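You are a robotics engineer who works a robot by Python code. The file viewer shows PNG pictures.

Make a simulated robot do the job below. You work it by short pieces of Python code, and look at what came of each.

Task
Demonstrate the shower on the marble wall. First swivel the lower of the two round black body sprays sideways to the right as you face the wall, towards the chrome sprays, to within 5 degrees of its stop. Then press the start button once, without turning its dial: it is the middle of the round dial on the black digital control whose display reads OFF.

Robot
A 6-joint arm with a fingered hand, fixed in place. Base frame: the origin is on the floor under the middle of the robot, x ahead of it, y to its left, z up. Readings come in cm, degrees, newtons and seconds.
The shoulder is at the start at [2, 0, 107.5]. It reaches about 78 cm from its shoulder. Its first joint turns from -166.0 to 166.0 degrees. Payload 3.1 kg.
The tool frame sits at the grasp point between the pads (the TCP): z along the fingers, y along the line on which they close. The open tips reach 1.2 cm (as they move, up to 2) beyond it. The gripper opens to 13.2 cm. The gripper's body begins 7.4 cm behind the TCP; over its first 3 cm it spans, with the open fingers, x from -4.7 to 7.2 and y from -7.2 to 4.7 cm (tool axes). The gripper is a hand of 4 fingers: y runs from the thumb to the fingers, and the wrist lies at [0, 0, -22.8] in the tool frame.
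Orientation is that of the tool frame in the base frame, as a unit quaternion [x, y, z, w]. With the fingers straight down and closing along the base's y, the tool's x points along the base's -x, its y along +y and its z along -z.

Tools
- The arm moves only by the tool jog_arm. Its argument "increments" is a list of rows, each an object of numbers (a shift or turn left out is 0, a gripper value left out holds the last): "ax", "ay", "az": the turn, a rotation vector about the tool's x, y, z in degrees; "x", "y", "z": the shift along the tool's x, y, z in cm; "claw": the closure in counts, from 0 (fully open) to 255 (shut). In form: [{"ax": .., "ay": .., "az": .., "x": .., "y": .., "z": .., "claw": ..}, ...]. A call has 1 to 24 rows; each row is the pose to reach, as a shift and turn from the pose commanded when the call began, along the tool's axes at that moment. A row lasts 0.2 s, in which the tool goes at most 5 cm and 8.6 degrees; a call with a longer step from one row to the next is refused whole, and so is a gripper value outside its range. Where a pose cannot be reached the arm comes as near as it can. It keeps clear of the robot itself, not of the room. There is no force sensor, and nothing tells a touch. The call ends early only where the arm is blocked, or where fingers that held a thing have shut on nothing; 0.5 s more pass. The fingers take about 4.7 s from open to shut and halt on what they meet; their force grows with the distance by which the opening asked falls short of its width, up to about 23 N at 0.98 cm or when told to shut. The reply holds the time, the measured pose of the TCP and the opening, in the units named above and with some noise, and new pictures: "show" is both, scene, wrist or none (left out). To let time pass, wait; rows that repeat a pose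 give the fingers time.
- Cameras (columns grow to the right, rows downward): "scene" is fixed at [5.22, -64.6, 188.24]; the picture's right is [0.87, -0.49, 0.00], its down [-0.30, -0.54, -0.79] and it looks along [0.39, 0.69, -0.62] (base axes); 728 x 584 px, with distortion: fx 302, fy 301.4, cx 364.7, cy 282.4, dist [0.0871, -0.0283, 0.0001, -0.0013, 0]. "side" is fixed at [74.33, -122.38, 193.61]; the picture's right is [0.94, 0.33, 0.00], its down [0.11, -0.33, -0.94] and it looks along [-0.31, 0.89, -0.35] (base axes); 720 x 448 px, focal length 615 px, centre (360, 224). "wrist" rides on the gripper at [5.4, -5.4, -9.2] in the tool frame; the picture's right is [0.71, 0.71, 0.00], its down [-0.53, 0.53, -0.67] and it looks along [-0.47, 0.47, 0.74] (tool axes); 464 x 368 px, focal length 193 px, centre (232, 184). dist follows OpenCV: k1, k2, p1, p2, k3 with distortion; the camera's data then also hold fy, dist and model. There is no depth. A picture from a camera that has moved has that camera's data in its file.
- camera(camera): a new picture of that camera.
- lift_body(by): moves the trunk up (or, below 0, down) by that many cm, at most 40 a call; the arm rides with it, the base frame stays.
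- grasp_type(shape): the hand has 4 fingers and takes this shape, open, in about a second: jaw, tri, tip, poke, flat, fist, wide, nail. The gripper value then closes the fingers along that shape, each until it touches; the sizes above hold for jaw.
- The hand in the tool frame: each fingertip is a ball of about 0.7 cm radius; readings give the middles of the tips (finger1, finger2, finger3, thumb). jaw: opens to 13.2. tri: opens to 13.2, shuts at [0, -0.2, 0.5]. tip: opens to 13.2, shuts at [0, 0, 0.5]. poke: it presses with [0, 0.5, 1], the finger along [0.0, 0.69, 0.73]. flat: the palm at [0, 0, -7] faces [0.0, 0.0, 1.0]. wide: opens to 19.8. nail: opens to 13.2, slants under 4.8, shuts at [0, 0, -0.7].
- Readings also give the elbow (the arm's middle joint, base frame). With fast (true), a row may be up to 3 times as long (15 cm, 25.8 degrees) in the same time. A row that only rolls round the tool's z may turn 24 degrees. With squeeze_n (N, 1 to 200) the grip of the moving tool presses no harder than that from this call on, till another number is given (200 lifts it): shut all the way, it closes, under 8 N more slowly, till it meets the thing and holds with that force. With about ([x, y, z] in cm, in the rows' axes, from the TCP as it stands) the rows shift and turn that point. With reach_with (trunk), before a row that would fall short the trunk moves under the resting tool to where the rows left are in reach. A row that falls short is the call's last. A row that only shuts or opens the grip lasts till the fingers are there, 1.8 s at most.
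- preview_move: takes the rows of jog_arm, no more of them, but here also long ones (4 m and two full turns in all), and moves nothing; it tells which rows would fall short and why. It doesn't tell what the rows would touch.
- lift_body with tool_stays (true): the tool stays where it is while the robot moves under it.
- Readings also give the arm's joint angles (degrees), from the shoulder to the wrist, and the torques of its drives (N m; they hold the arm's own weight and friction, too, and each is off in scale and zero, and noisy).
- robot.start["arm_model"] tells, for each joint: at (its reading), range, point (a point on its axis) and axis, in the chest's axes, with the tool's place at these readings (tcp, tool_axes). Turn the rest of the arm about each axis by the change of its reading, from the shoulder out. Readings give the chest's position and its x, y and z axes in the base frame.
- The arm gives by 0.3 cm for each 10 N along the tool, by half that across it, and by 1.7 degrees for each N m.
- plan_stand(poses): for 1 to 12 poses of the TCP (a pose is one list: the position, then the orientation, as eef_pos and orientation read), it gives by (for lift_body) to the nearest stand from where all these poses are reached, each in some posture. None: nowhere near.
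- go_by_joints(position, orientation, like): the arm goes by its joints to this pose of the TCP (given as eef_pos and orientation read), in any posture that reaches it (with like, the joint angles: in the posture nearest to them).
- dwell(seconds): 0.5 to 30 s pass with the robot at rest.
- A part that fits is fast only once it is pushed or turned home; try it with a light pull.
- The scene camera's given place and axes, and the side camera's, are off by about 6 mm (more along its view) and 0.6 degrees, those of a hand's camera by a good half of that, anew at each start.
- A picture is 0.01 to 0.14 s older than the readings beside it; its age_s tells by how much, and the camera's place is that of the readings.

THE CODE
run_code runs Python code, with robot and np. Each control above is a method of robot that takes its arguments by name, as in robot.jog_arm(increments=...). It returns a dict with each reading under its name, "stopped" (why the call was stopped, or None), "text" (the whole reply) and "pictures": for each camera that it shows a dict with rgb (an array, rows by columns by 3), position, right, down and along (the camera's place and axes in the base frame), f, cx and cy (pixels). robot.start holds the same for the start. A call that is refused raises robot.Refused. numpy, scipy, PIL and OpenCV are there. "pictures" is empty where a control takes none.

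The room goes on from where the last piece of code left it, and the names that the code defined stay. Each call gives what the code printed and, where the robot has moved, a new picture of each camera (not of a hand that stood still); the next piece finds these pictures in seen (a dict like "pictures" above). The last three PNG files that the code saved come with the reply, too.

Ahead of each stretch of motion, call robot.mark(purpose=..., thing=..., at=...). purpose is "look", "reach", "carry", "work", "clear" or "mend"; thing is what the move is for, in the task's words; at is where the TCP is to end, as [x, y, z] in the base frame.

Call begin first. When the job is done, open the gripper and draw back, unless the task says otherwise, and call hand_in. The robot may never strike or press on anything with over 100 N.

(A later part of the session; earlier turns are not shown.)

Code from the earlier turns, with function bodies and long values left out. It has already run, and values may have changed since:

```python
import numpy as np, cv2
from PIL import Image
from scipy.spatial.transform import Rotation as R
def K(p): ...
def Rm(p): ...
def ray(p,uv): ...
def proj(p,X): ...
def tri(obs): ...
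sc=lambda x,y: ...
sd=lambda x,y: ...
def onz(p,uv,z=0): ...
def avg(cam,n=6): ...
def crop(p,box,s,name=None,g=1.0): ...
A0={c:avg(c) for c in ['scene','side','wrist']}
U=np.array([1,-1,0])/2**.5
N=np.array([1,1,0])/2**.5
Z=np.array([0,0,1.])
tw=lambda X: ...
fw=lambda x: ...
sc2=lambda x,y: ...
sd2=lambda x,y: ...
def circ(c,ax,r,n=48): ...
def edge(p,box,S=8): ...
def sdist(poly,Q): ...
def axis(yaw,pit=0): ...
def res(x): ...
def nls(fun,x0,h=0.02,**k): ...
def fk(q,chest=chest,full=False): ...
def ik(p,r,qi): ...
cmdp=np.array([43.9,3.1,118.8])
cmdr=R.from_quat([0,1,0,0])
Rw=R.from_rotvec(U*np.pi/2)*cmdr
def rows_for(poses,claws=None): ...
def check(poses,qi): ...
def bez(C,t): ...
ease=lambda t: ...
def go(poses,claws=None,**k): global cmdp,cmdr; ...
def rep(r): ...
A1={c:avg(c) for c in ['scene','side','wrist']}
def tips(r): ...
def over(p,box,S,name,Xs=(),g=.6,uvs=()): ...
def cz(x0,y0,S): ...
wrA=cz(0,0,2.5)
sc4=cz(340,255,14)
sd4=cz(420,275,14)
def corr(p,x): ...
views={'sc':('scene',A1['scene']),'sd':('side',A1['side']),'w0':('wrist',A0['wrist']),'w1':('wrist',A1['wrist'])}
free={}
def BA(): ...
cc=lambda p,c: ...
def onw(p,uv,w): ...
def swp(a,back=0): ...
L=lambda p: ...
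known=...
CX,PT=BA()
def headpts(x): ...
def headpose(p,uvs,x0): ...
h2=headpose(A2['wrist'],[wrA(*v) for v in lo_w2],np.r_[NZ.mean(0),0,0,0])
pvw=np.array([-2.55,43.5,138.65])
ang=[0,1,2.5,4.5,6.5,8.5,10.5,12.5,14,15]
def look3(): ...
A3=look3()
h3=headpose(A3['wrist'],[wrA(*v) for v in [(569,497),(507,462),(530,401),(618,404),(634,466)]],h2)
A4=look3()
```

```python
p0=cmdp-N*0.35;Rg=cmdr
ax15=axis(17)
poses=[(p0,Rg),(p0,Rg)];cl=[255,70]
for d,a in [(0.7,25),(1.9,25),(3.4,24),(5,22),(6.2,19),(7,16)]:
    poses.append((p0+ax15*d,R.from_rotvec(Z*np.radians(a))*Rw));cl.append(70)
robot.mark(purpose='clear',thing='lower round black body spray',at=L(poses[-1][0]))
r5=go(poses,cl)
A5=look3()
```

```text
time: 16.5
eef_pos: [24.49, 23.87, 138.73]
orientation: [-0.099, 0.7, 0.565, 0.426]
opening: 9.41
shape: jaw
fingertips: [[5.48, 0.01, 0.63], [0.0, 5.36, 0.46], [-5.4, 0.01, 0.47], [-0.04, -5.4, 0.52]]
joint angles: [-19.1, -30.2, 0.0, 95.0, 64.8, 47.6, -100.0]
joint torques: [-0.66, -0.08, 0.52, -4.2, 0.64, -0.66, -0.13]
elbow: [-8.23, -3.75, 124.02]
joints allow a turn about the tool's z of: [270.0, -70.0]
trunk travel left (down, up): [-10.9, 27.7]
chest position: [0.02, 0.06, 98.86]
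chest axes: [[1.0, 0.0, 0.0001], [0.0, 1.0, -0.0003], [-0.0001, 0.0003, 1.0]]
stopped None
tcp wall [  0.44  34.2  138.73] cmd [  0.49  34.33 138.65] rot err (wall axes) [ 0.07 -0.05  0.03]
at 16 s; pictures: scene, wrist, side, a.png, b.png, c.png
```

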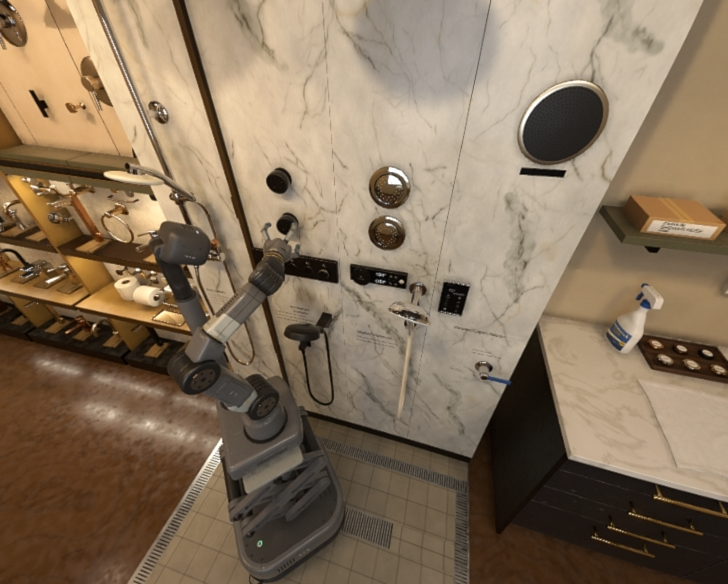

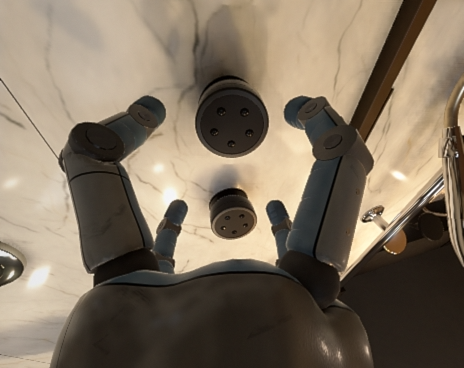

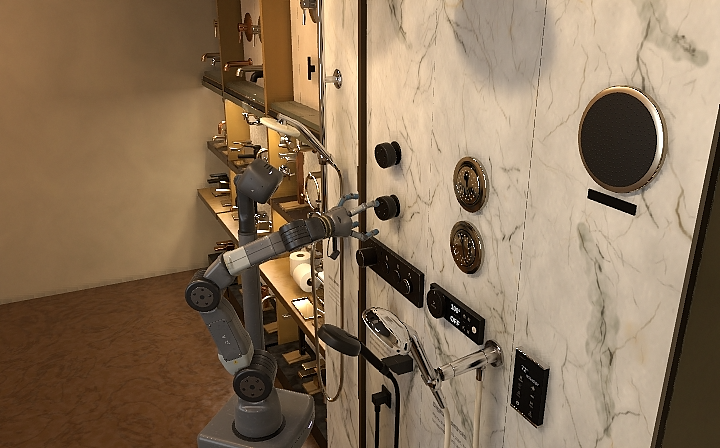

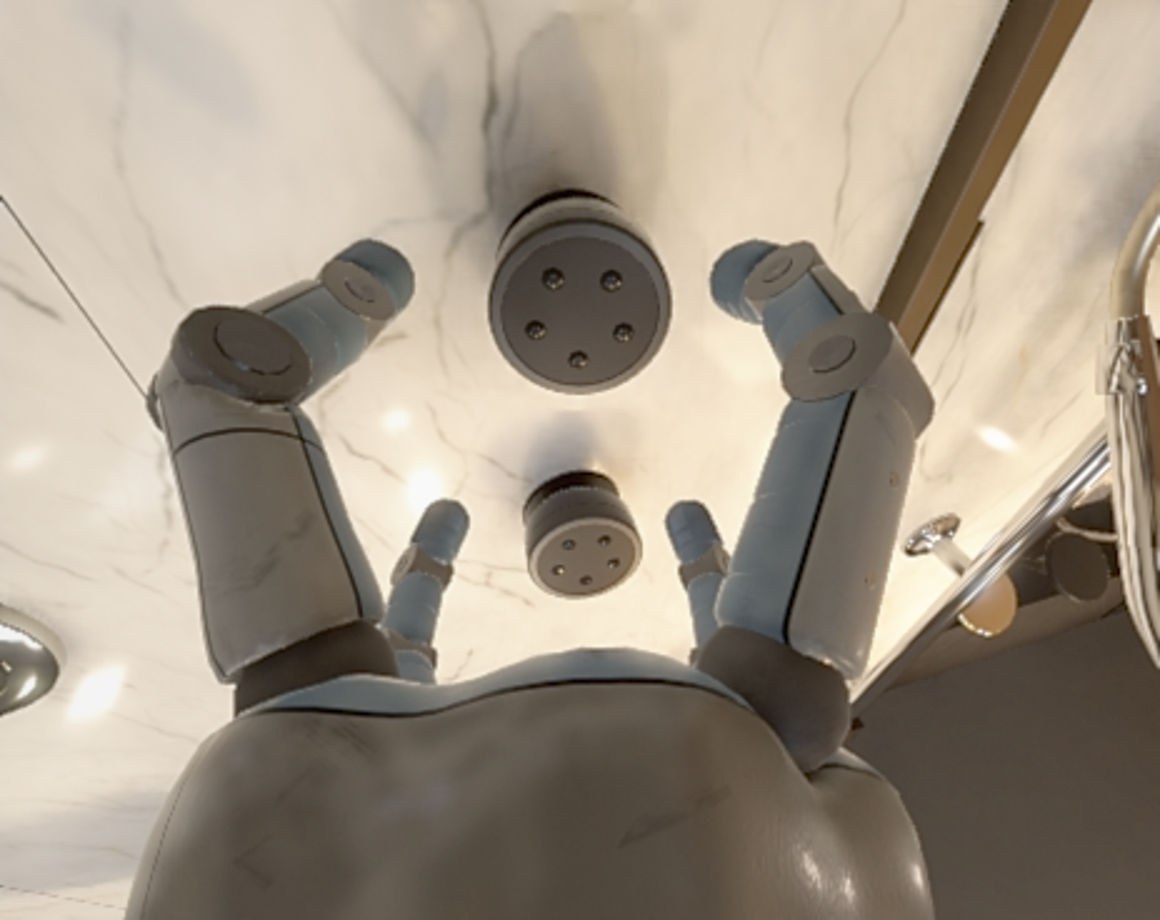

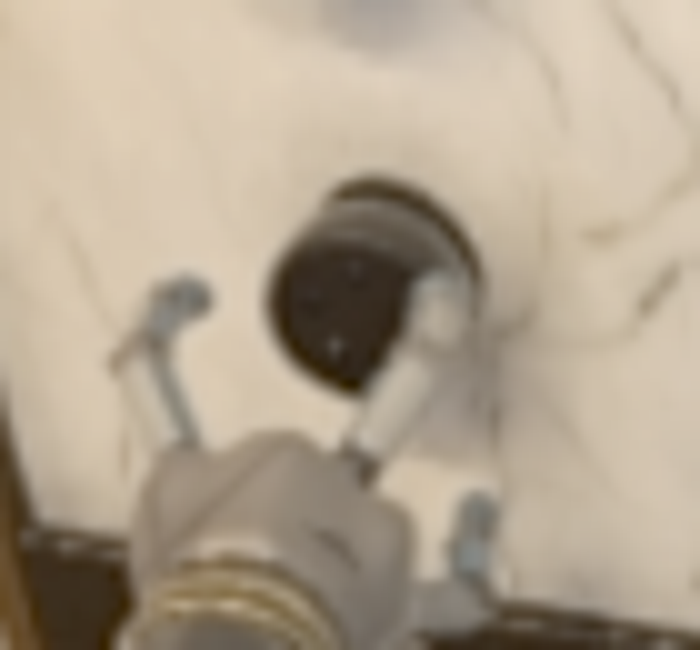

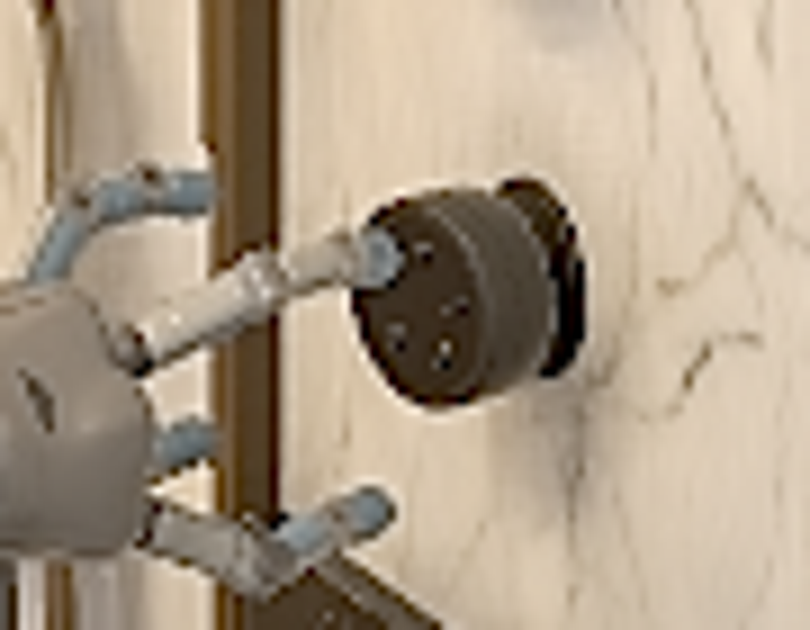

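```python
h5=headpose(A5['wrist'],[wrA(*v) for v in [(578,360),(535,330),(553,279),(612,281),(624,333)]],h3)
Rp=R.from_rotvec(Z*np.radians(-10))*R.from_rotvec(U*np.radians(-10))*Rw
print(tw(Rp.as_matrix().T),Rp.inv().apply(N))
from scipy.spatial.transform import Slerp
sl=Slerp([0,1],R.concatenate([cmdr,Rp]))
n=12;C=[tw(cmdp),[12,32,135],[24.2,32.5,122],[24.2,36.5,121.3]]
path2=[(fw(bez(C,ease(i/n))),sl(ease(i/n))) for i in range(1,n+1)]
q=check(path2+[(fw([24.2,41,121.3]),Rp)],np.array(r5['joint angles']))
print(robot.preview_move(increments=rows_for(path2+[(fw([24.2,41,121.3]),Rp)]))['text'])
for p_,r_ in path2[::2]: print('cam',tw(p_+r_.apply([5.4,-5.4,-9.2])))
crop(A1['side'],(345,225,435,315),10,'a.png',.5);crop(A1['scene'],(250,240,350,295),10,'b.png',.5)
```

```text
centre [ -1.63  40.36 138.58] yaw,pitch,roll [13.68 -1.03  2.65] rms 0.05
[[-0.72  0.   -0.7 ]
 [-0.68  0.24  0.7 ]
 [ 0.17  0.97 -0.17]] [0.   0.24 0.97]
[  2.27  33.99 138.01] [ -13.  -30.    0.   95.   68.   52. -103.] 0.0 elb [ -4.  -8. 124.] wr [  8.  12. 138.] step 1.9 1.4
[  4.65  33.61 136.96] [  -5.  -30.    0.   97.   72.   57. -107.] 0.0 elb [ -5.  -7. 124.] wr [ 10.  11. 137.] step 2.6 1.9
[  7.48  33.26 135.45] [   2.  -29.    0.  100.   76.   61. -111.] 0.0 elb [ -6.  -6. 124.] wr [ 12.  11. 136.] step 3.2 2.3
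[ 10.57  33.02 133.51] [   9.  -28.    0.  102.   79.   64. -116.] 0.0 elb [ -7.  -4. 124.] wr [ 14.  10. 135.] step 3.7 2.6
[ 13.7   32.93 131.25] [  14.  -26.    0.  105.   81.   66. -121.] 0.0 elb [ -6.  -3. 125.] wr [ 16.  10. 133.] step 3.9 2.8
[ 16.66  33.04 128.87] [  16.  -23.    0.  108.   82.   65. -126.] 0.0 elb [ -6.  -2. 125.] wr [ 18.  10. 131.] step 3.8 2.9
[ 19.25  33.35 126.58] [  18.  -21.    0.  110.   83.   63. -131.] 0.0 elb [ -5.  -2. 125.] wr [ 19.  11. 129.] step 3.5 2.9
[ 21.32  33.85 124.6 ] [  18.  -19.    0.  112.   84.   60. -134.] 0.0 elb [ -4.  -1. 126.] wr [ 20.  11. 127.] step 2.9 2.8
[ 22.8   34.49 123.07] [  17.  -17.    0.  113.   84.   57. -136.] 0.0 elb [ -3.  -1. 126.] wr [ 21.  12. 126.] step 2.2 2.6
[ 23.69  35.21 122.05] [  15.  -16.    0.  114.   85.   52. -137.] 0.0 elb [ -3.  -1. 126.] wr [ 21.  13. 126.] step 1.5 2.3
[ 24.1   35.91 121.5 ] [  13.  -16.    0.  114.   85.   48. -137.] 0.0 elb [ -2.  -1. 126.] wr [ 21.  14. 125.] step 1.0 1.9
[ 24.2  36.5 121.3] [  11.  -16.    0.  114.   84.   45. -137.] 0.0 elb [ -2.  -1. 126.] wr [ 20.  14. 125.] step 0.6 1.4
[ 24.2  41.  121.3] [   2.  -10.    0.  109.   85.   37. -136.] 0.0 elb [  0.   0. 126.] wr [ 20.  19. 125.] step 4.5 0.0
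every row is in reach
fingertips at the last pose, as now bent (base frame): [[43.8, 15.0, 117.4], [44.8, 15.6, 125.0], [49.2, 9.4, 125.0], [48.2, 8.6, 117.5]]
cam [  4.6   25.02 130.46]
cam [  9.2   23.96 128.14]
cam [ 14.6   23.27 124.27]
cam [ 19.24  23.4  119.96]
cam [ 21.92  24.36 116.78]
cam [ 22.54  25.7  115.49]
at 16 s; pictures: scene, wrist, side, a.png, b.png
```

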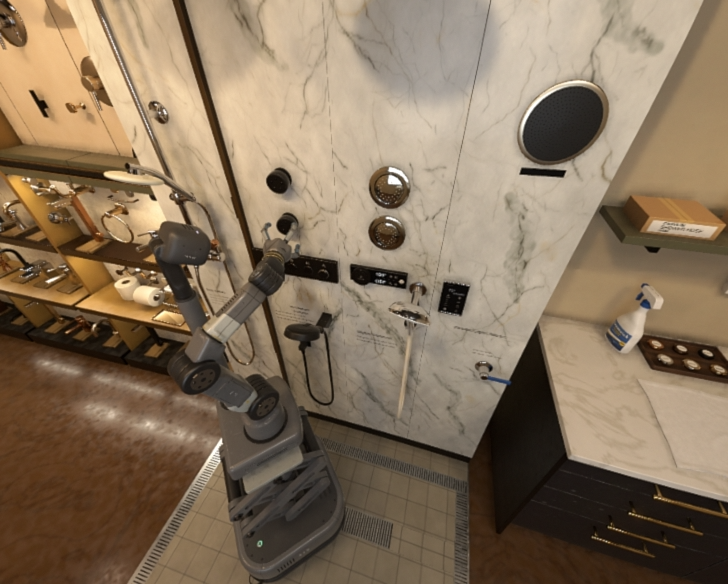

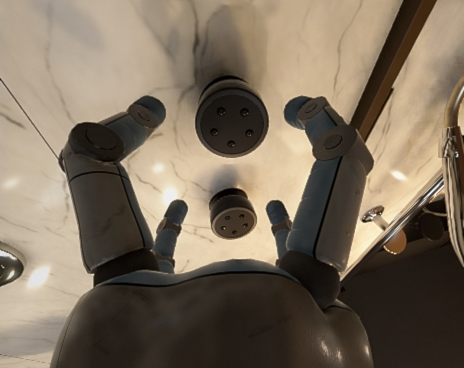

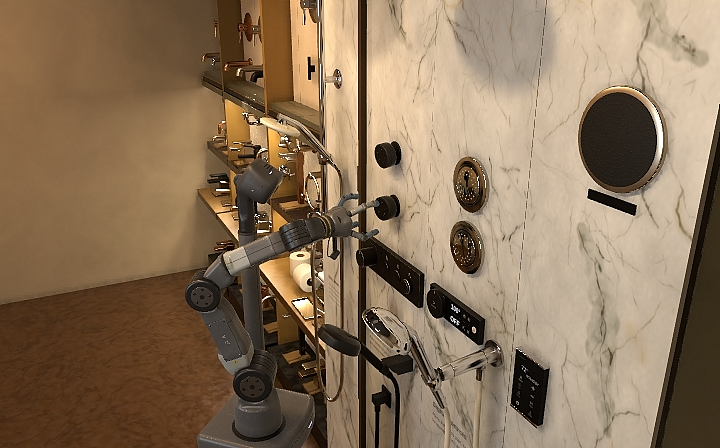

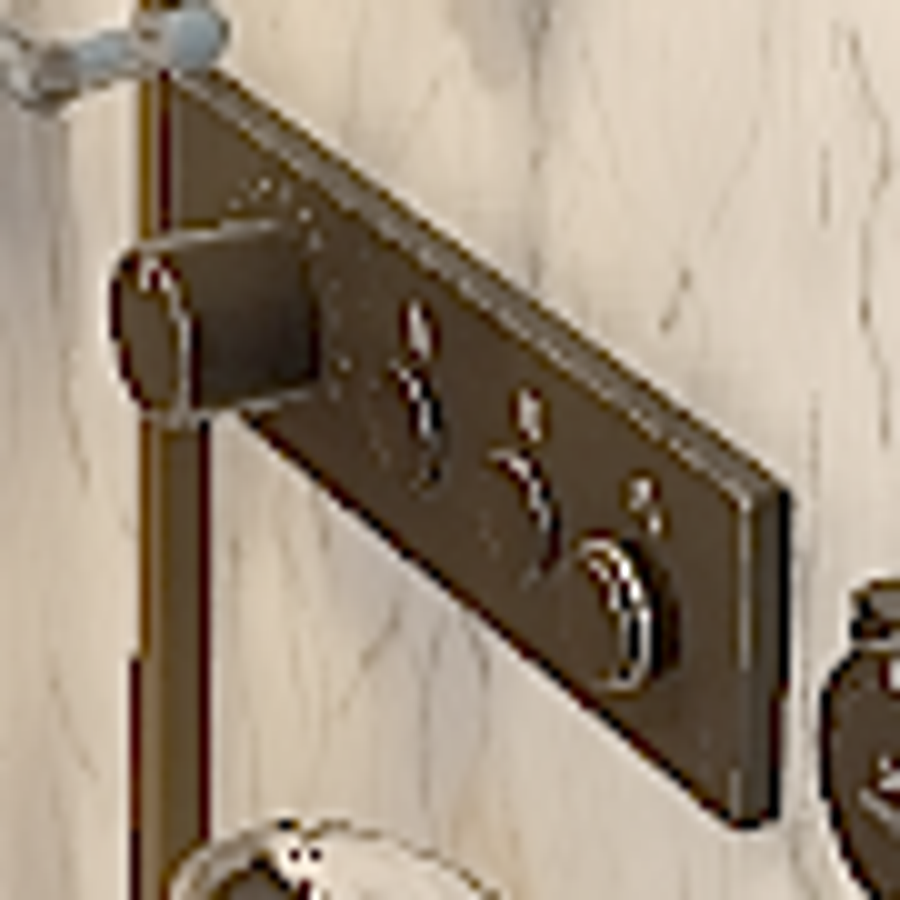

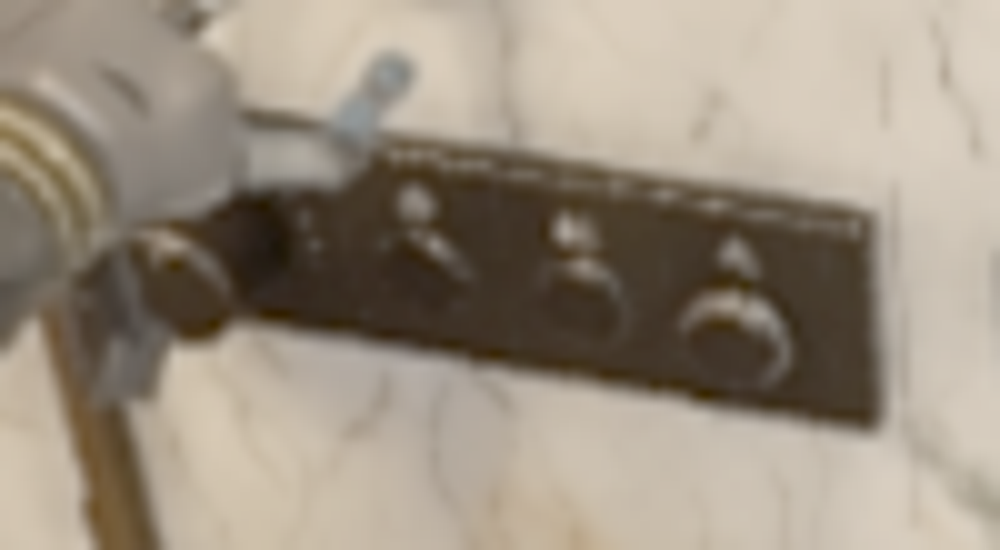

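```python
robot.mark(purpose='reach',thing='start button in the middle of the round dial',at=L(path2[-1][0]))
r=robot.grasp_type(shape='poke');rep(r)
if np.linalg.norm(np.array(r['eef_pos'])-cmdp)<0.4 and not r['stopped']:
    r6=go(path2)
    A6={c:avg(c) for c in ['scene','side','wrist']}
    over(cc(A6['wrist'],'wrist'),(0,0,464,368),2.5,'a.png',[fw(PT['icon']),fw(PT['tick'])]+list(tips(r6)),.55)
    over(cc(A6['scene'],'scene'),(320,245,420,315),10,'b.png',tips(r6))
    over(cc(A6['side'],'side'),(380,265,495,350),10,'c.png',tips(r6))
```

```text
time: 18.1
eef_pos: [24.54, 23.9, 138.74]
orientation: [-0.099, 0.7, 0.565, 0.426]
opening: 0.0
shape: poke
fingertips: [[1.69, 0.06, -2.62], [-0.02, 1.83, -2.34], [-1.73, -0.01, -2.58], [-0.05, 0.19, 0.52]]
joint angles: [-19.1, -30.1, 0.0, 94.9, 64.7, 47.6, -100.0]
joint torques: [-0.69, 0.11, 0.18, -3.98, 0.6, -0.62, -0.12]
elbow: [-8.2, -3.31, 123.97]
trunk travel left (down, up): [-10.9, 27.7]
chest position: [0.04, 0.07, 98.86]
chest axes: [[1.0, 0.0, -0.0001], [0.0, 1.0, -0.0004], [0.0001, 0.0004, 1.0]]
stopped None
tcp wall [  0.45  34.25 138.74] cmd [  0.49  34.33 138.65] rot err (wall axes) [ 0.07 -0.05  0.03]
time: 21.0
eef_pos: [43.07, 8.65, 121.35]
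orientation: [0.065, 0.762, 0.414, 0.494]
opening: 0.0
shape: poke
fingertips: [[1.89, -0.02, -2.72], [-0.04, 1.93, -2.7], [-1.87, -0.04, -2.75], [-0.02, 0.04, 0.53]]
joint angles: [10.8, -15.8, 0.0, 114.5, 84.9, 45.3, -137.8]
joint torques: [-0.61, -3.78, 0.64, -4.62, 0.69, 0.06, -0.1]
elbow: [-2.13, 0.78, 125.44]
joints allow a turn about the tool's z of: [310.0, -30.0]
trunk travel left (down, up): [-10.9, 27.7]
chest position: [0.06, 0.06, 98.86]
chest axes: [[1.0, 0.0, -0.0003], [0.0, 1.0, -0.0004], [0.0003, 0.0004, 1.0]]
stopped None
tcp wall [ 24.34  36.57 121.35] cmd [ 24.2  36.5 121.3] rot err (wall axes) [ 0.22 -0.2   0.12]
at 21 s; pictures: scene, wrist, side, a.png, b.png, c.png
```

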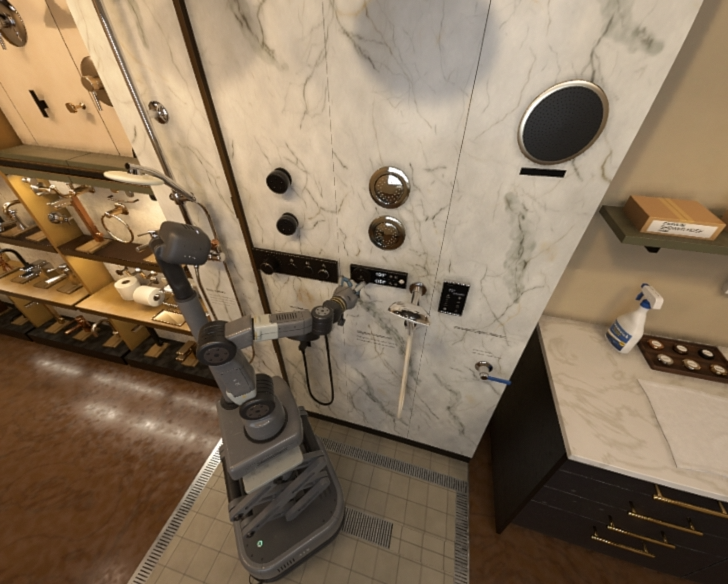

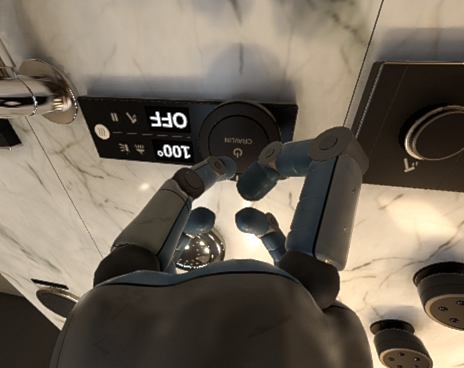

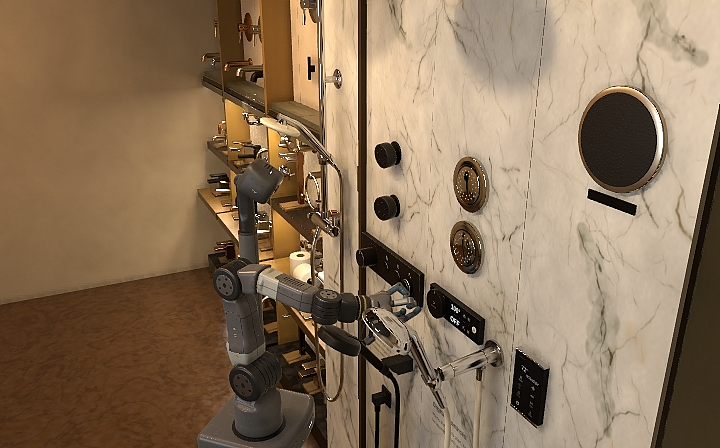

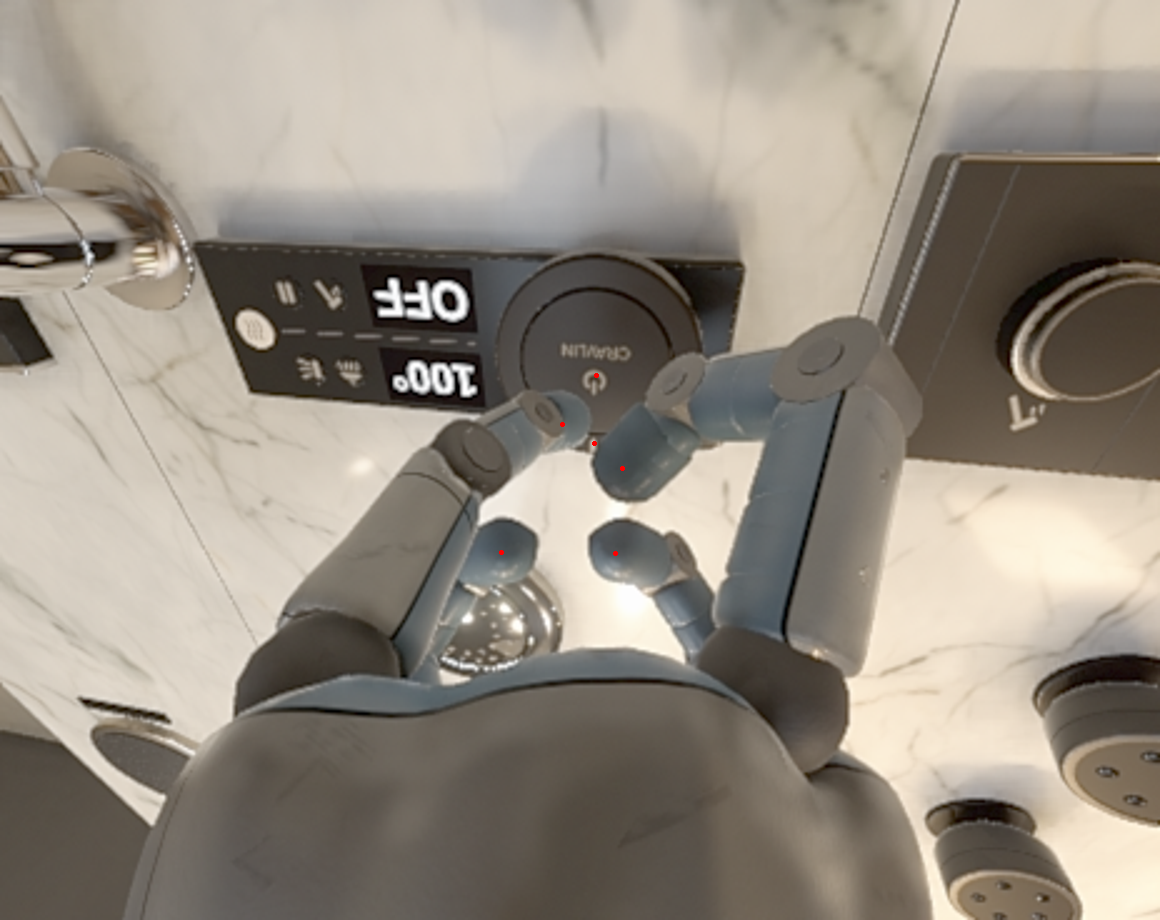

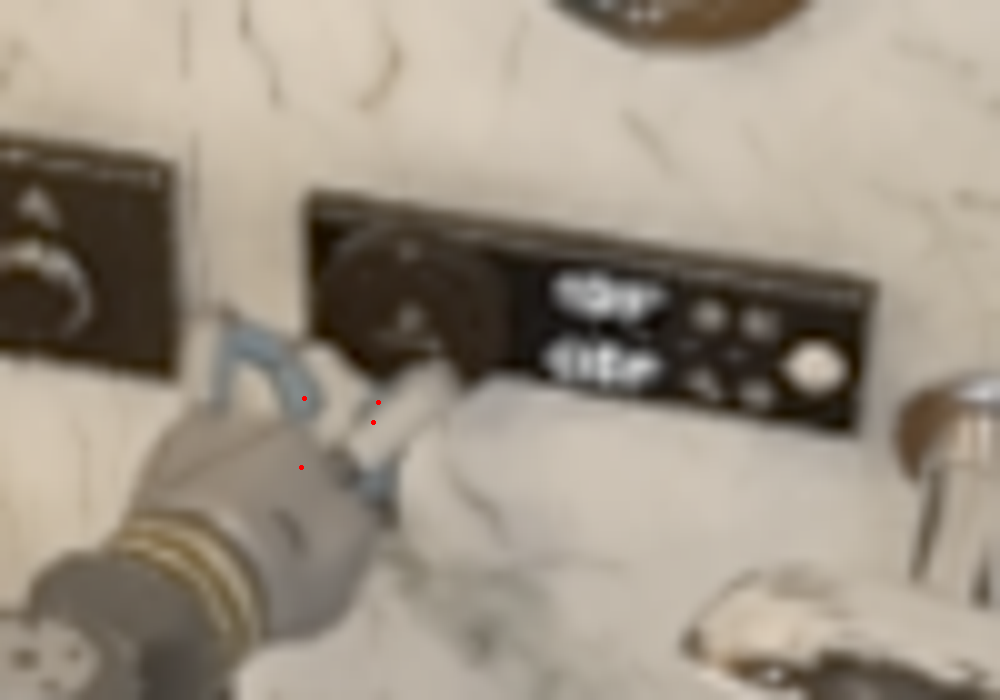

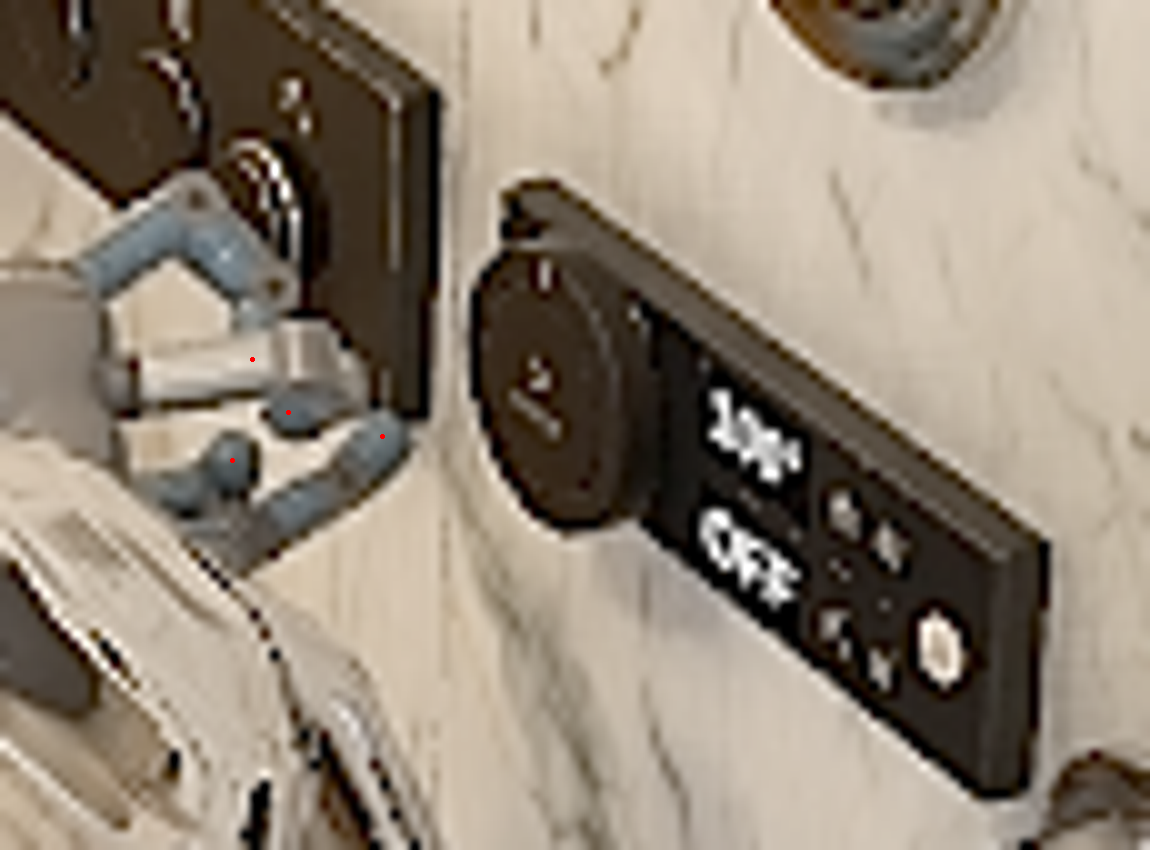

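```python
views['w6']=('wrist',A6['wrist'])
free['icon'].append(('w6',wrA(594,382),.6));free['white'].append(('w6',wrA(255,328),.6));free['OFF'].append(('w6',wrA(422,300),1))
free['text']=[('sc',sc4(293,337),.6),('sd',sd4(189,440),.5),('w6',wrA(595,352),.6)]
t6=tips(r6);sd6=cz(380,265,10)
known+=[(t6[3],'sd',sd6(381,438),.7),(t6[0],'sd',sd6(230,458),.7),(t6[3],'w6',wrA(563,418),2.5),(t6[0],'w6',wrA(630,464),3),(t6[1],'w6',wrA(620,550),2.5),(t6[2],'w6',wrA(506,549),2.5)]
CX,PT=BA()
wb=(PT['icon'][1]+PT['text'][1])/2
c6=cc(A6['wrist'],'wrist')
for uv in [(520,355),(598,289),(671,350)]:print(onw(c6,wrA(*uv),wb))
print(tw(t6))
```

```text
[[-0.06  0.1   0.26  0.36  0.09  0.05]
 [-0.09  0.19  0.07  0.21 -0.12 -0.36]
 [ 0.32  0.19 -0.63 -0.11  0.04  0.32]] 0.4879715991311305
lo0 [ -2.4   40.55 140.36] [0.07 0.12 0.11]
up0 [ -2.02  40.37 154.91] [0.11 0.14 0.15]
lo1 [ -0.85  40.52 139.13] [0.07 0.12 0.09]
up1 [ -0.45  40.68 153.7 ] [0.11 0.14 0.15]
lo2 [ -1.55  40.46 137.23] [0.07 0.12 0.09]
up2 [ -1.17  40.82 151.84] [0.1  0.14 0.13]
lo3 [ -3.54  40.5  137.31] [0.07 0.14 0.1 ]
up3 [ -3.17  40.6  151.95] [0.1  0.14 0.13]
lo4 [ -4.08  40.51 139.23] [0.07 0.12 0.1 ]
up4 [ -3.67  40.33 153.83] [0.11 0.14 0.14]
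wallA [  6.63  44.93 137.97] [0.21 0.35 0.19]
wall0 [ 15.6   44.61 144.44] [0.35 0.36 0.26]
wall1 [ 44.58  44.89 145.53] [0.25 0.3  0.21]
wall2 [ 19.15  45.15 158.61] [0.32 0.35 0.2 ]
wall3 [ 37.91  45.05 161.39] [0.26 0.32 0.21]
wall4 [ 47.29  44.95 161.11] [0.23 0.3  0.19]
icon [ 24.33  41.54 121.95] [0.08 0.13 0.08]
tick [ 24.28  41.69 124.64] [0.21 0.21 0.18]
white [ 38.9   43.19 121.39] [0.11 0.11 0.1 ]
OFF [ 31.22  43.25 119.88] [0.12 0.17 0.11]
text [ 24.31  41.52 120.86] [0.08 0.14 0.08]
[ 26.96  41.53 121.15]
[ 24.26  41.53 118.8 ]
[ 21.78  41.53 120.62]
[[ 22.54  33.93 120.48]
 [ 22.6   34.41 123.18]
 [ 25.24  33.89 123.09]
 [ 24.42  37.1  121.3 ]]
at 21 s; pictures: none, as the robot has not moved
```

```python
ws=[37.4,38.6,39.6,40.2,40.55,40.85]
poses=[(fw([24.2,w_,121.4]),Rp) for w_ in ws]
robot.mark(purpose='work',thing='start button in the middle of the round dial',at=L(poses[-1][0]))
r7=go(poses)
A7={c:avg(c,2) for c in ['side','wrist']}
over(cc(A7['wrist'],'wrist'),(0,0,464,368),2.5,'a.png',[fw(PT['icon']),fw(PT['text']),fw(PT['white'])],.55)
over(cc(A7['side'],'side'),(380,265,495,350),10,'c.png',tips(r7))
print(tw(tips(r7)))
```

```text
time: 22.5
eef_pos: [45.93, 11.48, 121.46]
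orientation: [0.065, 0.762, 0.414, 0.494]
opening: 0.0
shape: poke
fingertips: [[1.89, -0.02, -2.72], [-0.04, 1.93, -2.7], [-1.87, -0.04, -2.75], [-0.02, 0.04, 0.53]]
joint angles: [3.1, -10.3, 0.0, 109.5, 85.8, 37.7, -137.4]
joint torques: [-2.16, -4.08, -0.14, -6.3, 1.15, 0.1, -0.14]
elbow: [0.21, 0.22, 126.25]
joints allow a turn about the tool's z of: [310.0, -30.0]
trunk travel left (down, up): [-10.9, 27.7]
chest position: [0.01, 0.02, 98.86]
chest axes: [[1.0, -0.0001, 0.0002], [0.0001, 1.0, 0.0001], [-0.0002, -0.0001, 1.0]]
stopped None
tcp wall [ 24.36  40.6  121.46] cmd [ 24.2   40.85 121.4 ] rot err (wall axes) [ 0.22 -0.2   0.12]
[[ 22.56  37.96 120.59]
 [ 22.62  38.44 123.29]
 [ 25.26  37.91 123.2 ]
 [ 24.44  41.12 121.41]]
at 23 s; pictures: scene, wrist, side, a.png, c.png
```

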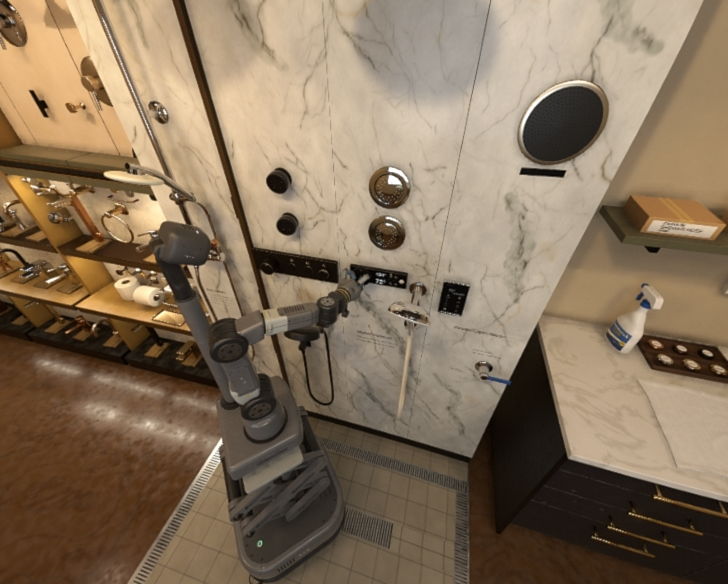

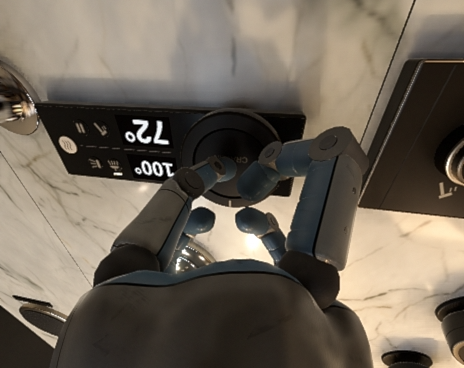

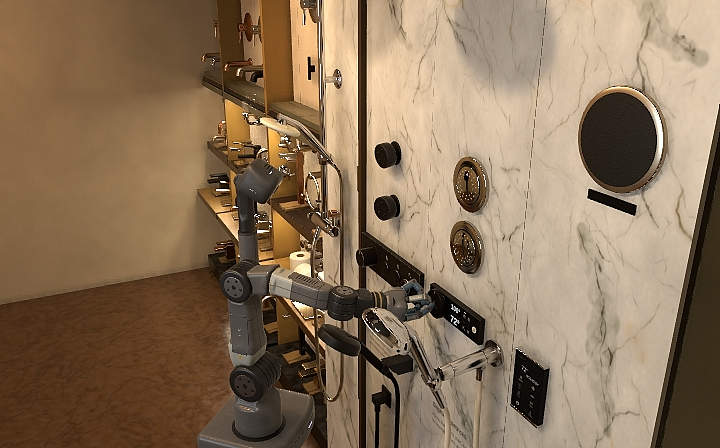

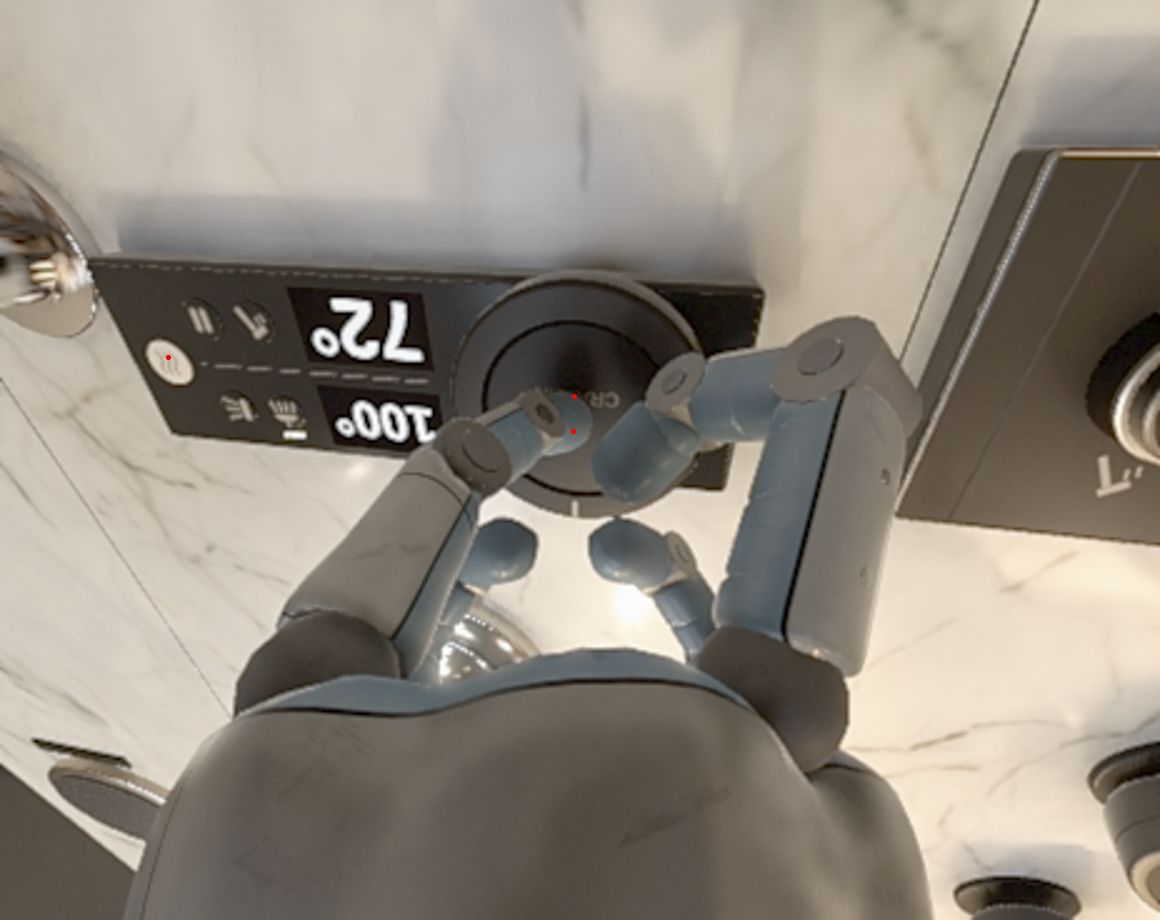

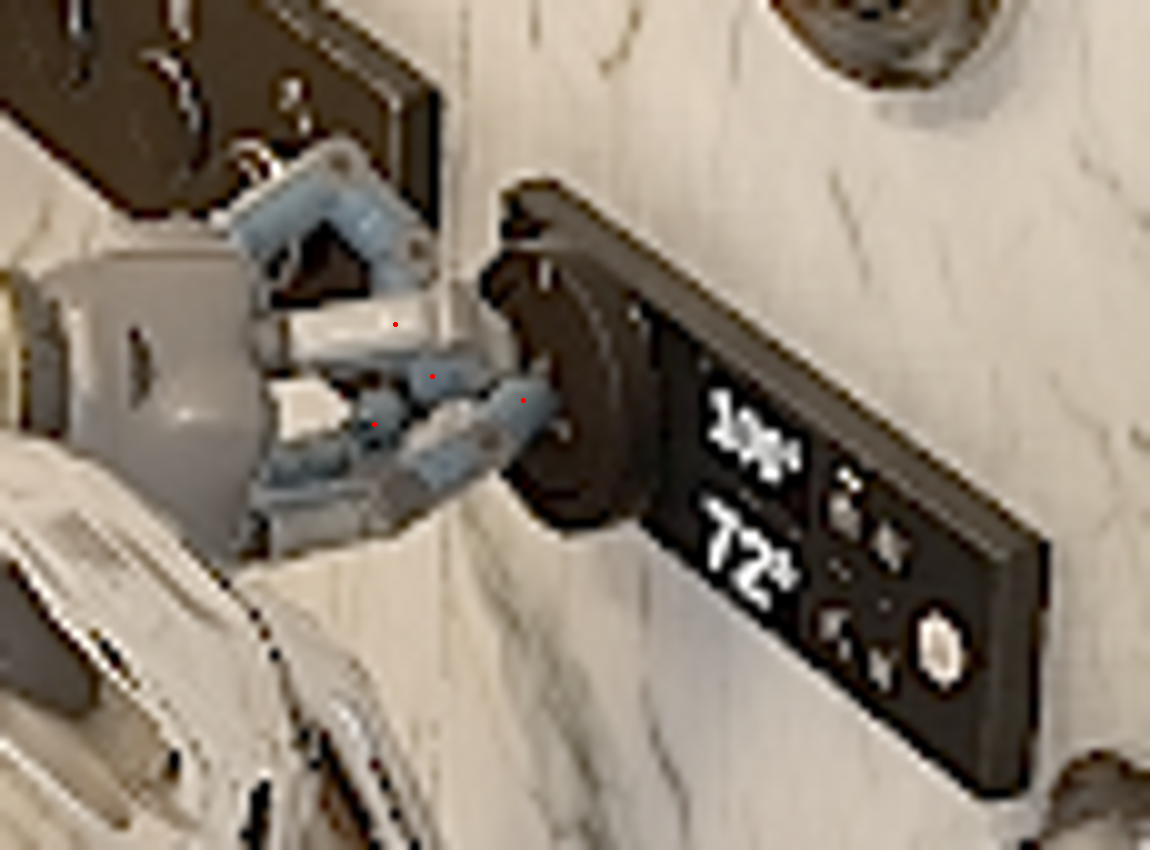

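```python
poses=[(fw([24.2,w_,z_]),Rp) for w_,z_ in [(39.9,121.4),(38.3,121.5),(36.3,122),(34.3,122.7),(32.6,123.4),(31.5,124)]]
robot.mark(purpose='clear',thing='start button in the middle of the round dial',at=L(poses[-1][0]))
r8=go(poses)
if not r8['stopped']:
    r=robot.grasp_type(shape='jaw');rep(r)
A8={c:avg(c,4) for c in ['scene','side','wrist']}
crop(A8['wrist'],(0,0,464,368),2.5,'a.png',.6)
im=Image.new('RGB',(1440,1080));im.paste(crop(A0['side'],(360,135,420,225),12,None,.5),(0,0));im.paste(crop(A8['side'],(360,135,420,225),12,None,.5),(720,0));im.save('b.png')
crop(A8['side'],(340,225,500,360),7,'c.png',.6)
```

```text
time: 24.1
eef_pos: [39.47, 5.09, 124.02]
orientation: [0.064, 0.762, 0.415, 0.493]
opening: 0.0
shape: poke
fingertips: [[1.89, -0.02, -2.72], [-0.04, 1.93, -2.7], [-1.87, -0.04, -2.75], [-0.02, 0.04, 0.53]]
joint angles: [22.6, -20.7, 0.0, 112.9, 79.9, 57.9, -131.5]
joint torques: [-1.08, -1.83, 0.55, -4.6, 0.89, -0.11, -0.13]
elbow: [-4.32, 2.45, 125.25]
joints allow a turn about the tool's z of: [300.0, -40.0]
trunk travel left (down, up): [-10.9, 27.7]
chest position: [0.05, 0.07, 98.86]
chest axes: [[1.0, 0.0, -0.0002], [0.0, 1.0, -0.0004], [0.0002, 0.0004, 1.0]]
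stopped None
tcp wall [ 24.31  31.51 124.02] cmd [ 24.2  31.5 124. ] rot err (wall axes) [ 0.22 -0.15  0.31]
time: 25.0
eef_pos: [39.51, 5.09, 124.0]
orientation: [0.065, 0.762, 0.414, 0.494]
opening: 12.98
shape: jaw
fingertips: [[7.0, 0.04, 0.48], [-0.02, 7.14, 0.63], [-7.09, 0.02, 0.55], [-0.05, -6.92, 0.66]]
joint angles: [22.5, -20.7, 0.0, 112.9, 79.9, 57.8, -131.6]
joint torques: [-0.5, -2.98, 0.22, -4.49, 0.92, -0.04, -0.11]
elbow: [-3.79, 2.55, 125.41]
trunk travel left (down, up): [-10.9, 27.7]
chest position: [0.05, 0.06, 98.86]
chest axes: [[1.0, 0.0, -0.0002], [0.0, 1.0, -0.0004], [0.0002, 0.0004, 1.0]]
stopped None
tcp wall [ 24.34  31.54 124.  ] cmd [ 24.2  31.5 124. ] rot err (wall axes) [ 0.22 -0.2   0.12]
at 25 s; pictures: scene, wrist, side, a.png, b.png, c.png
```

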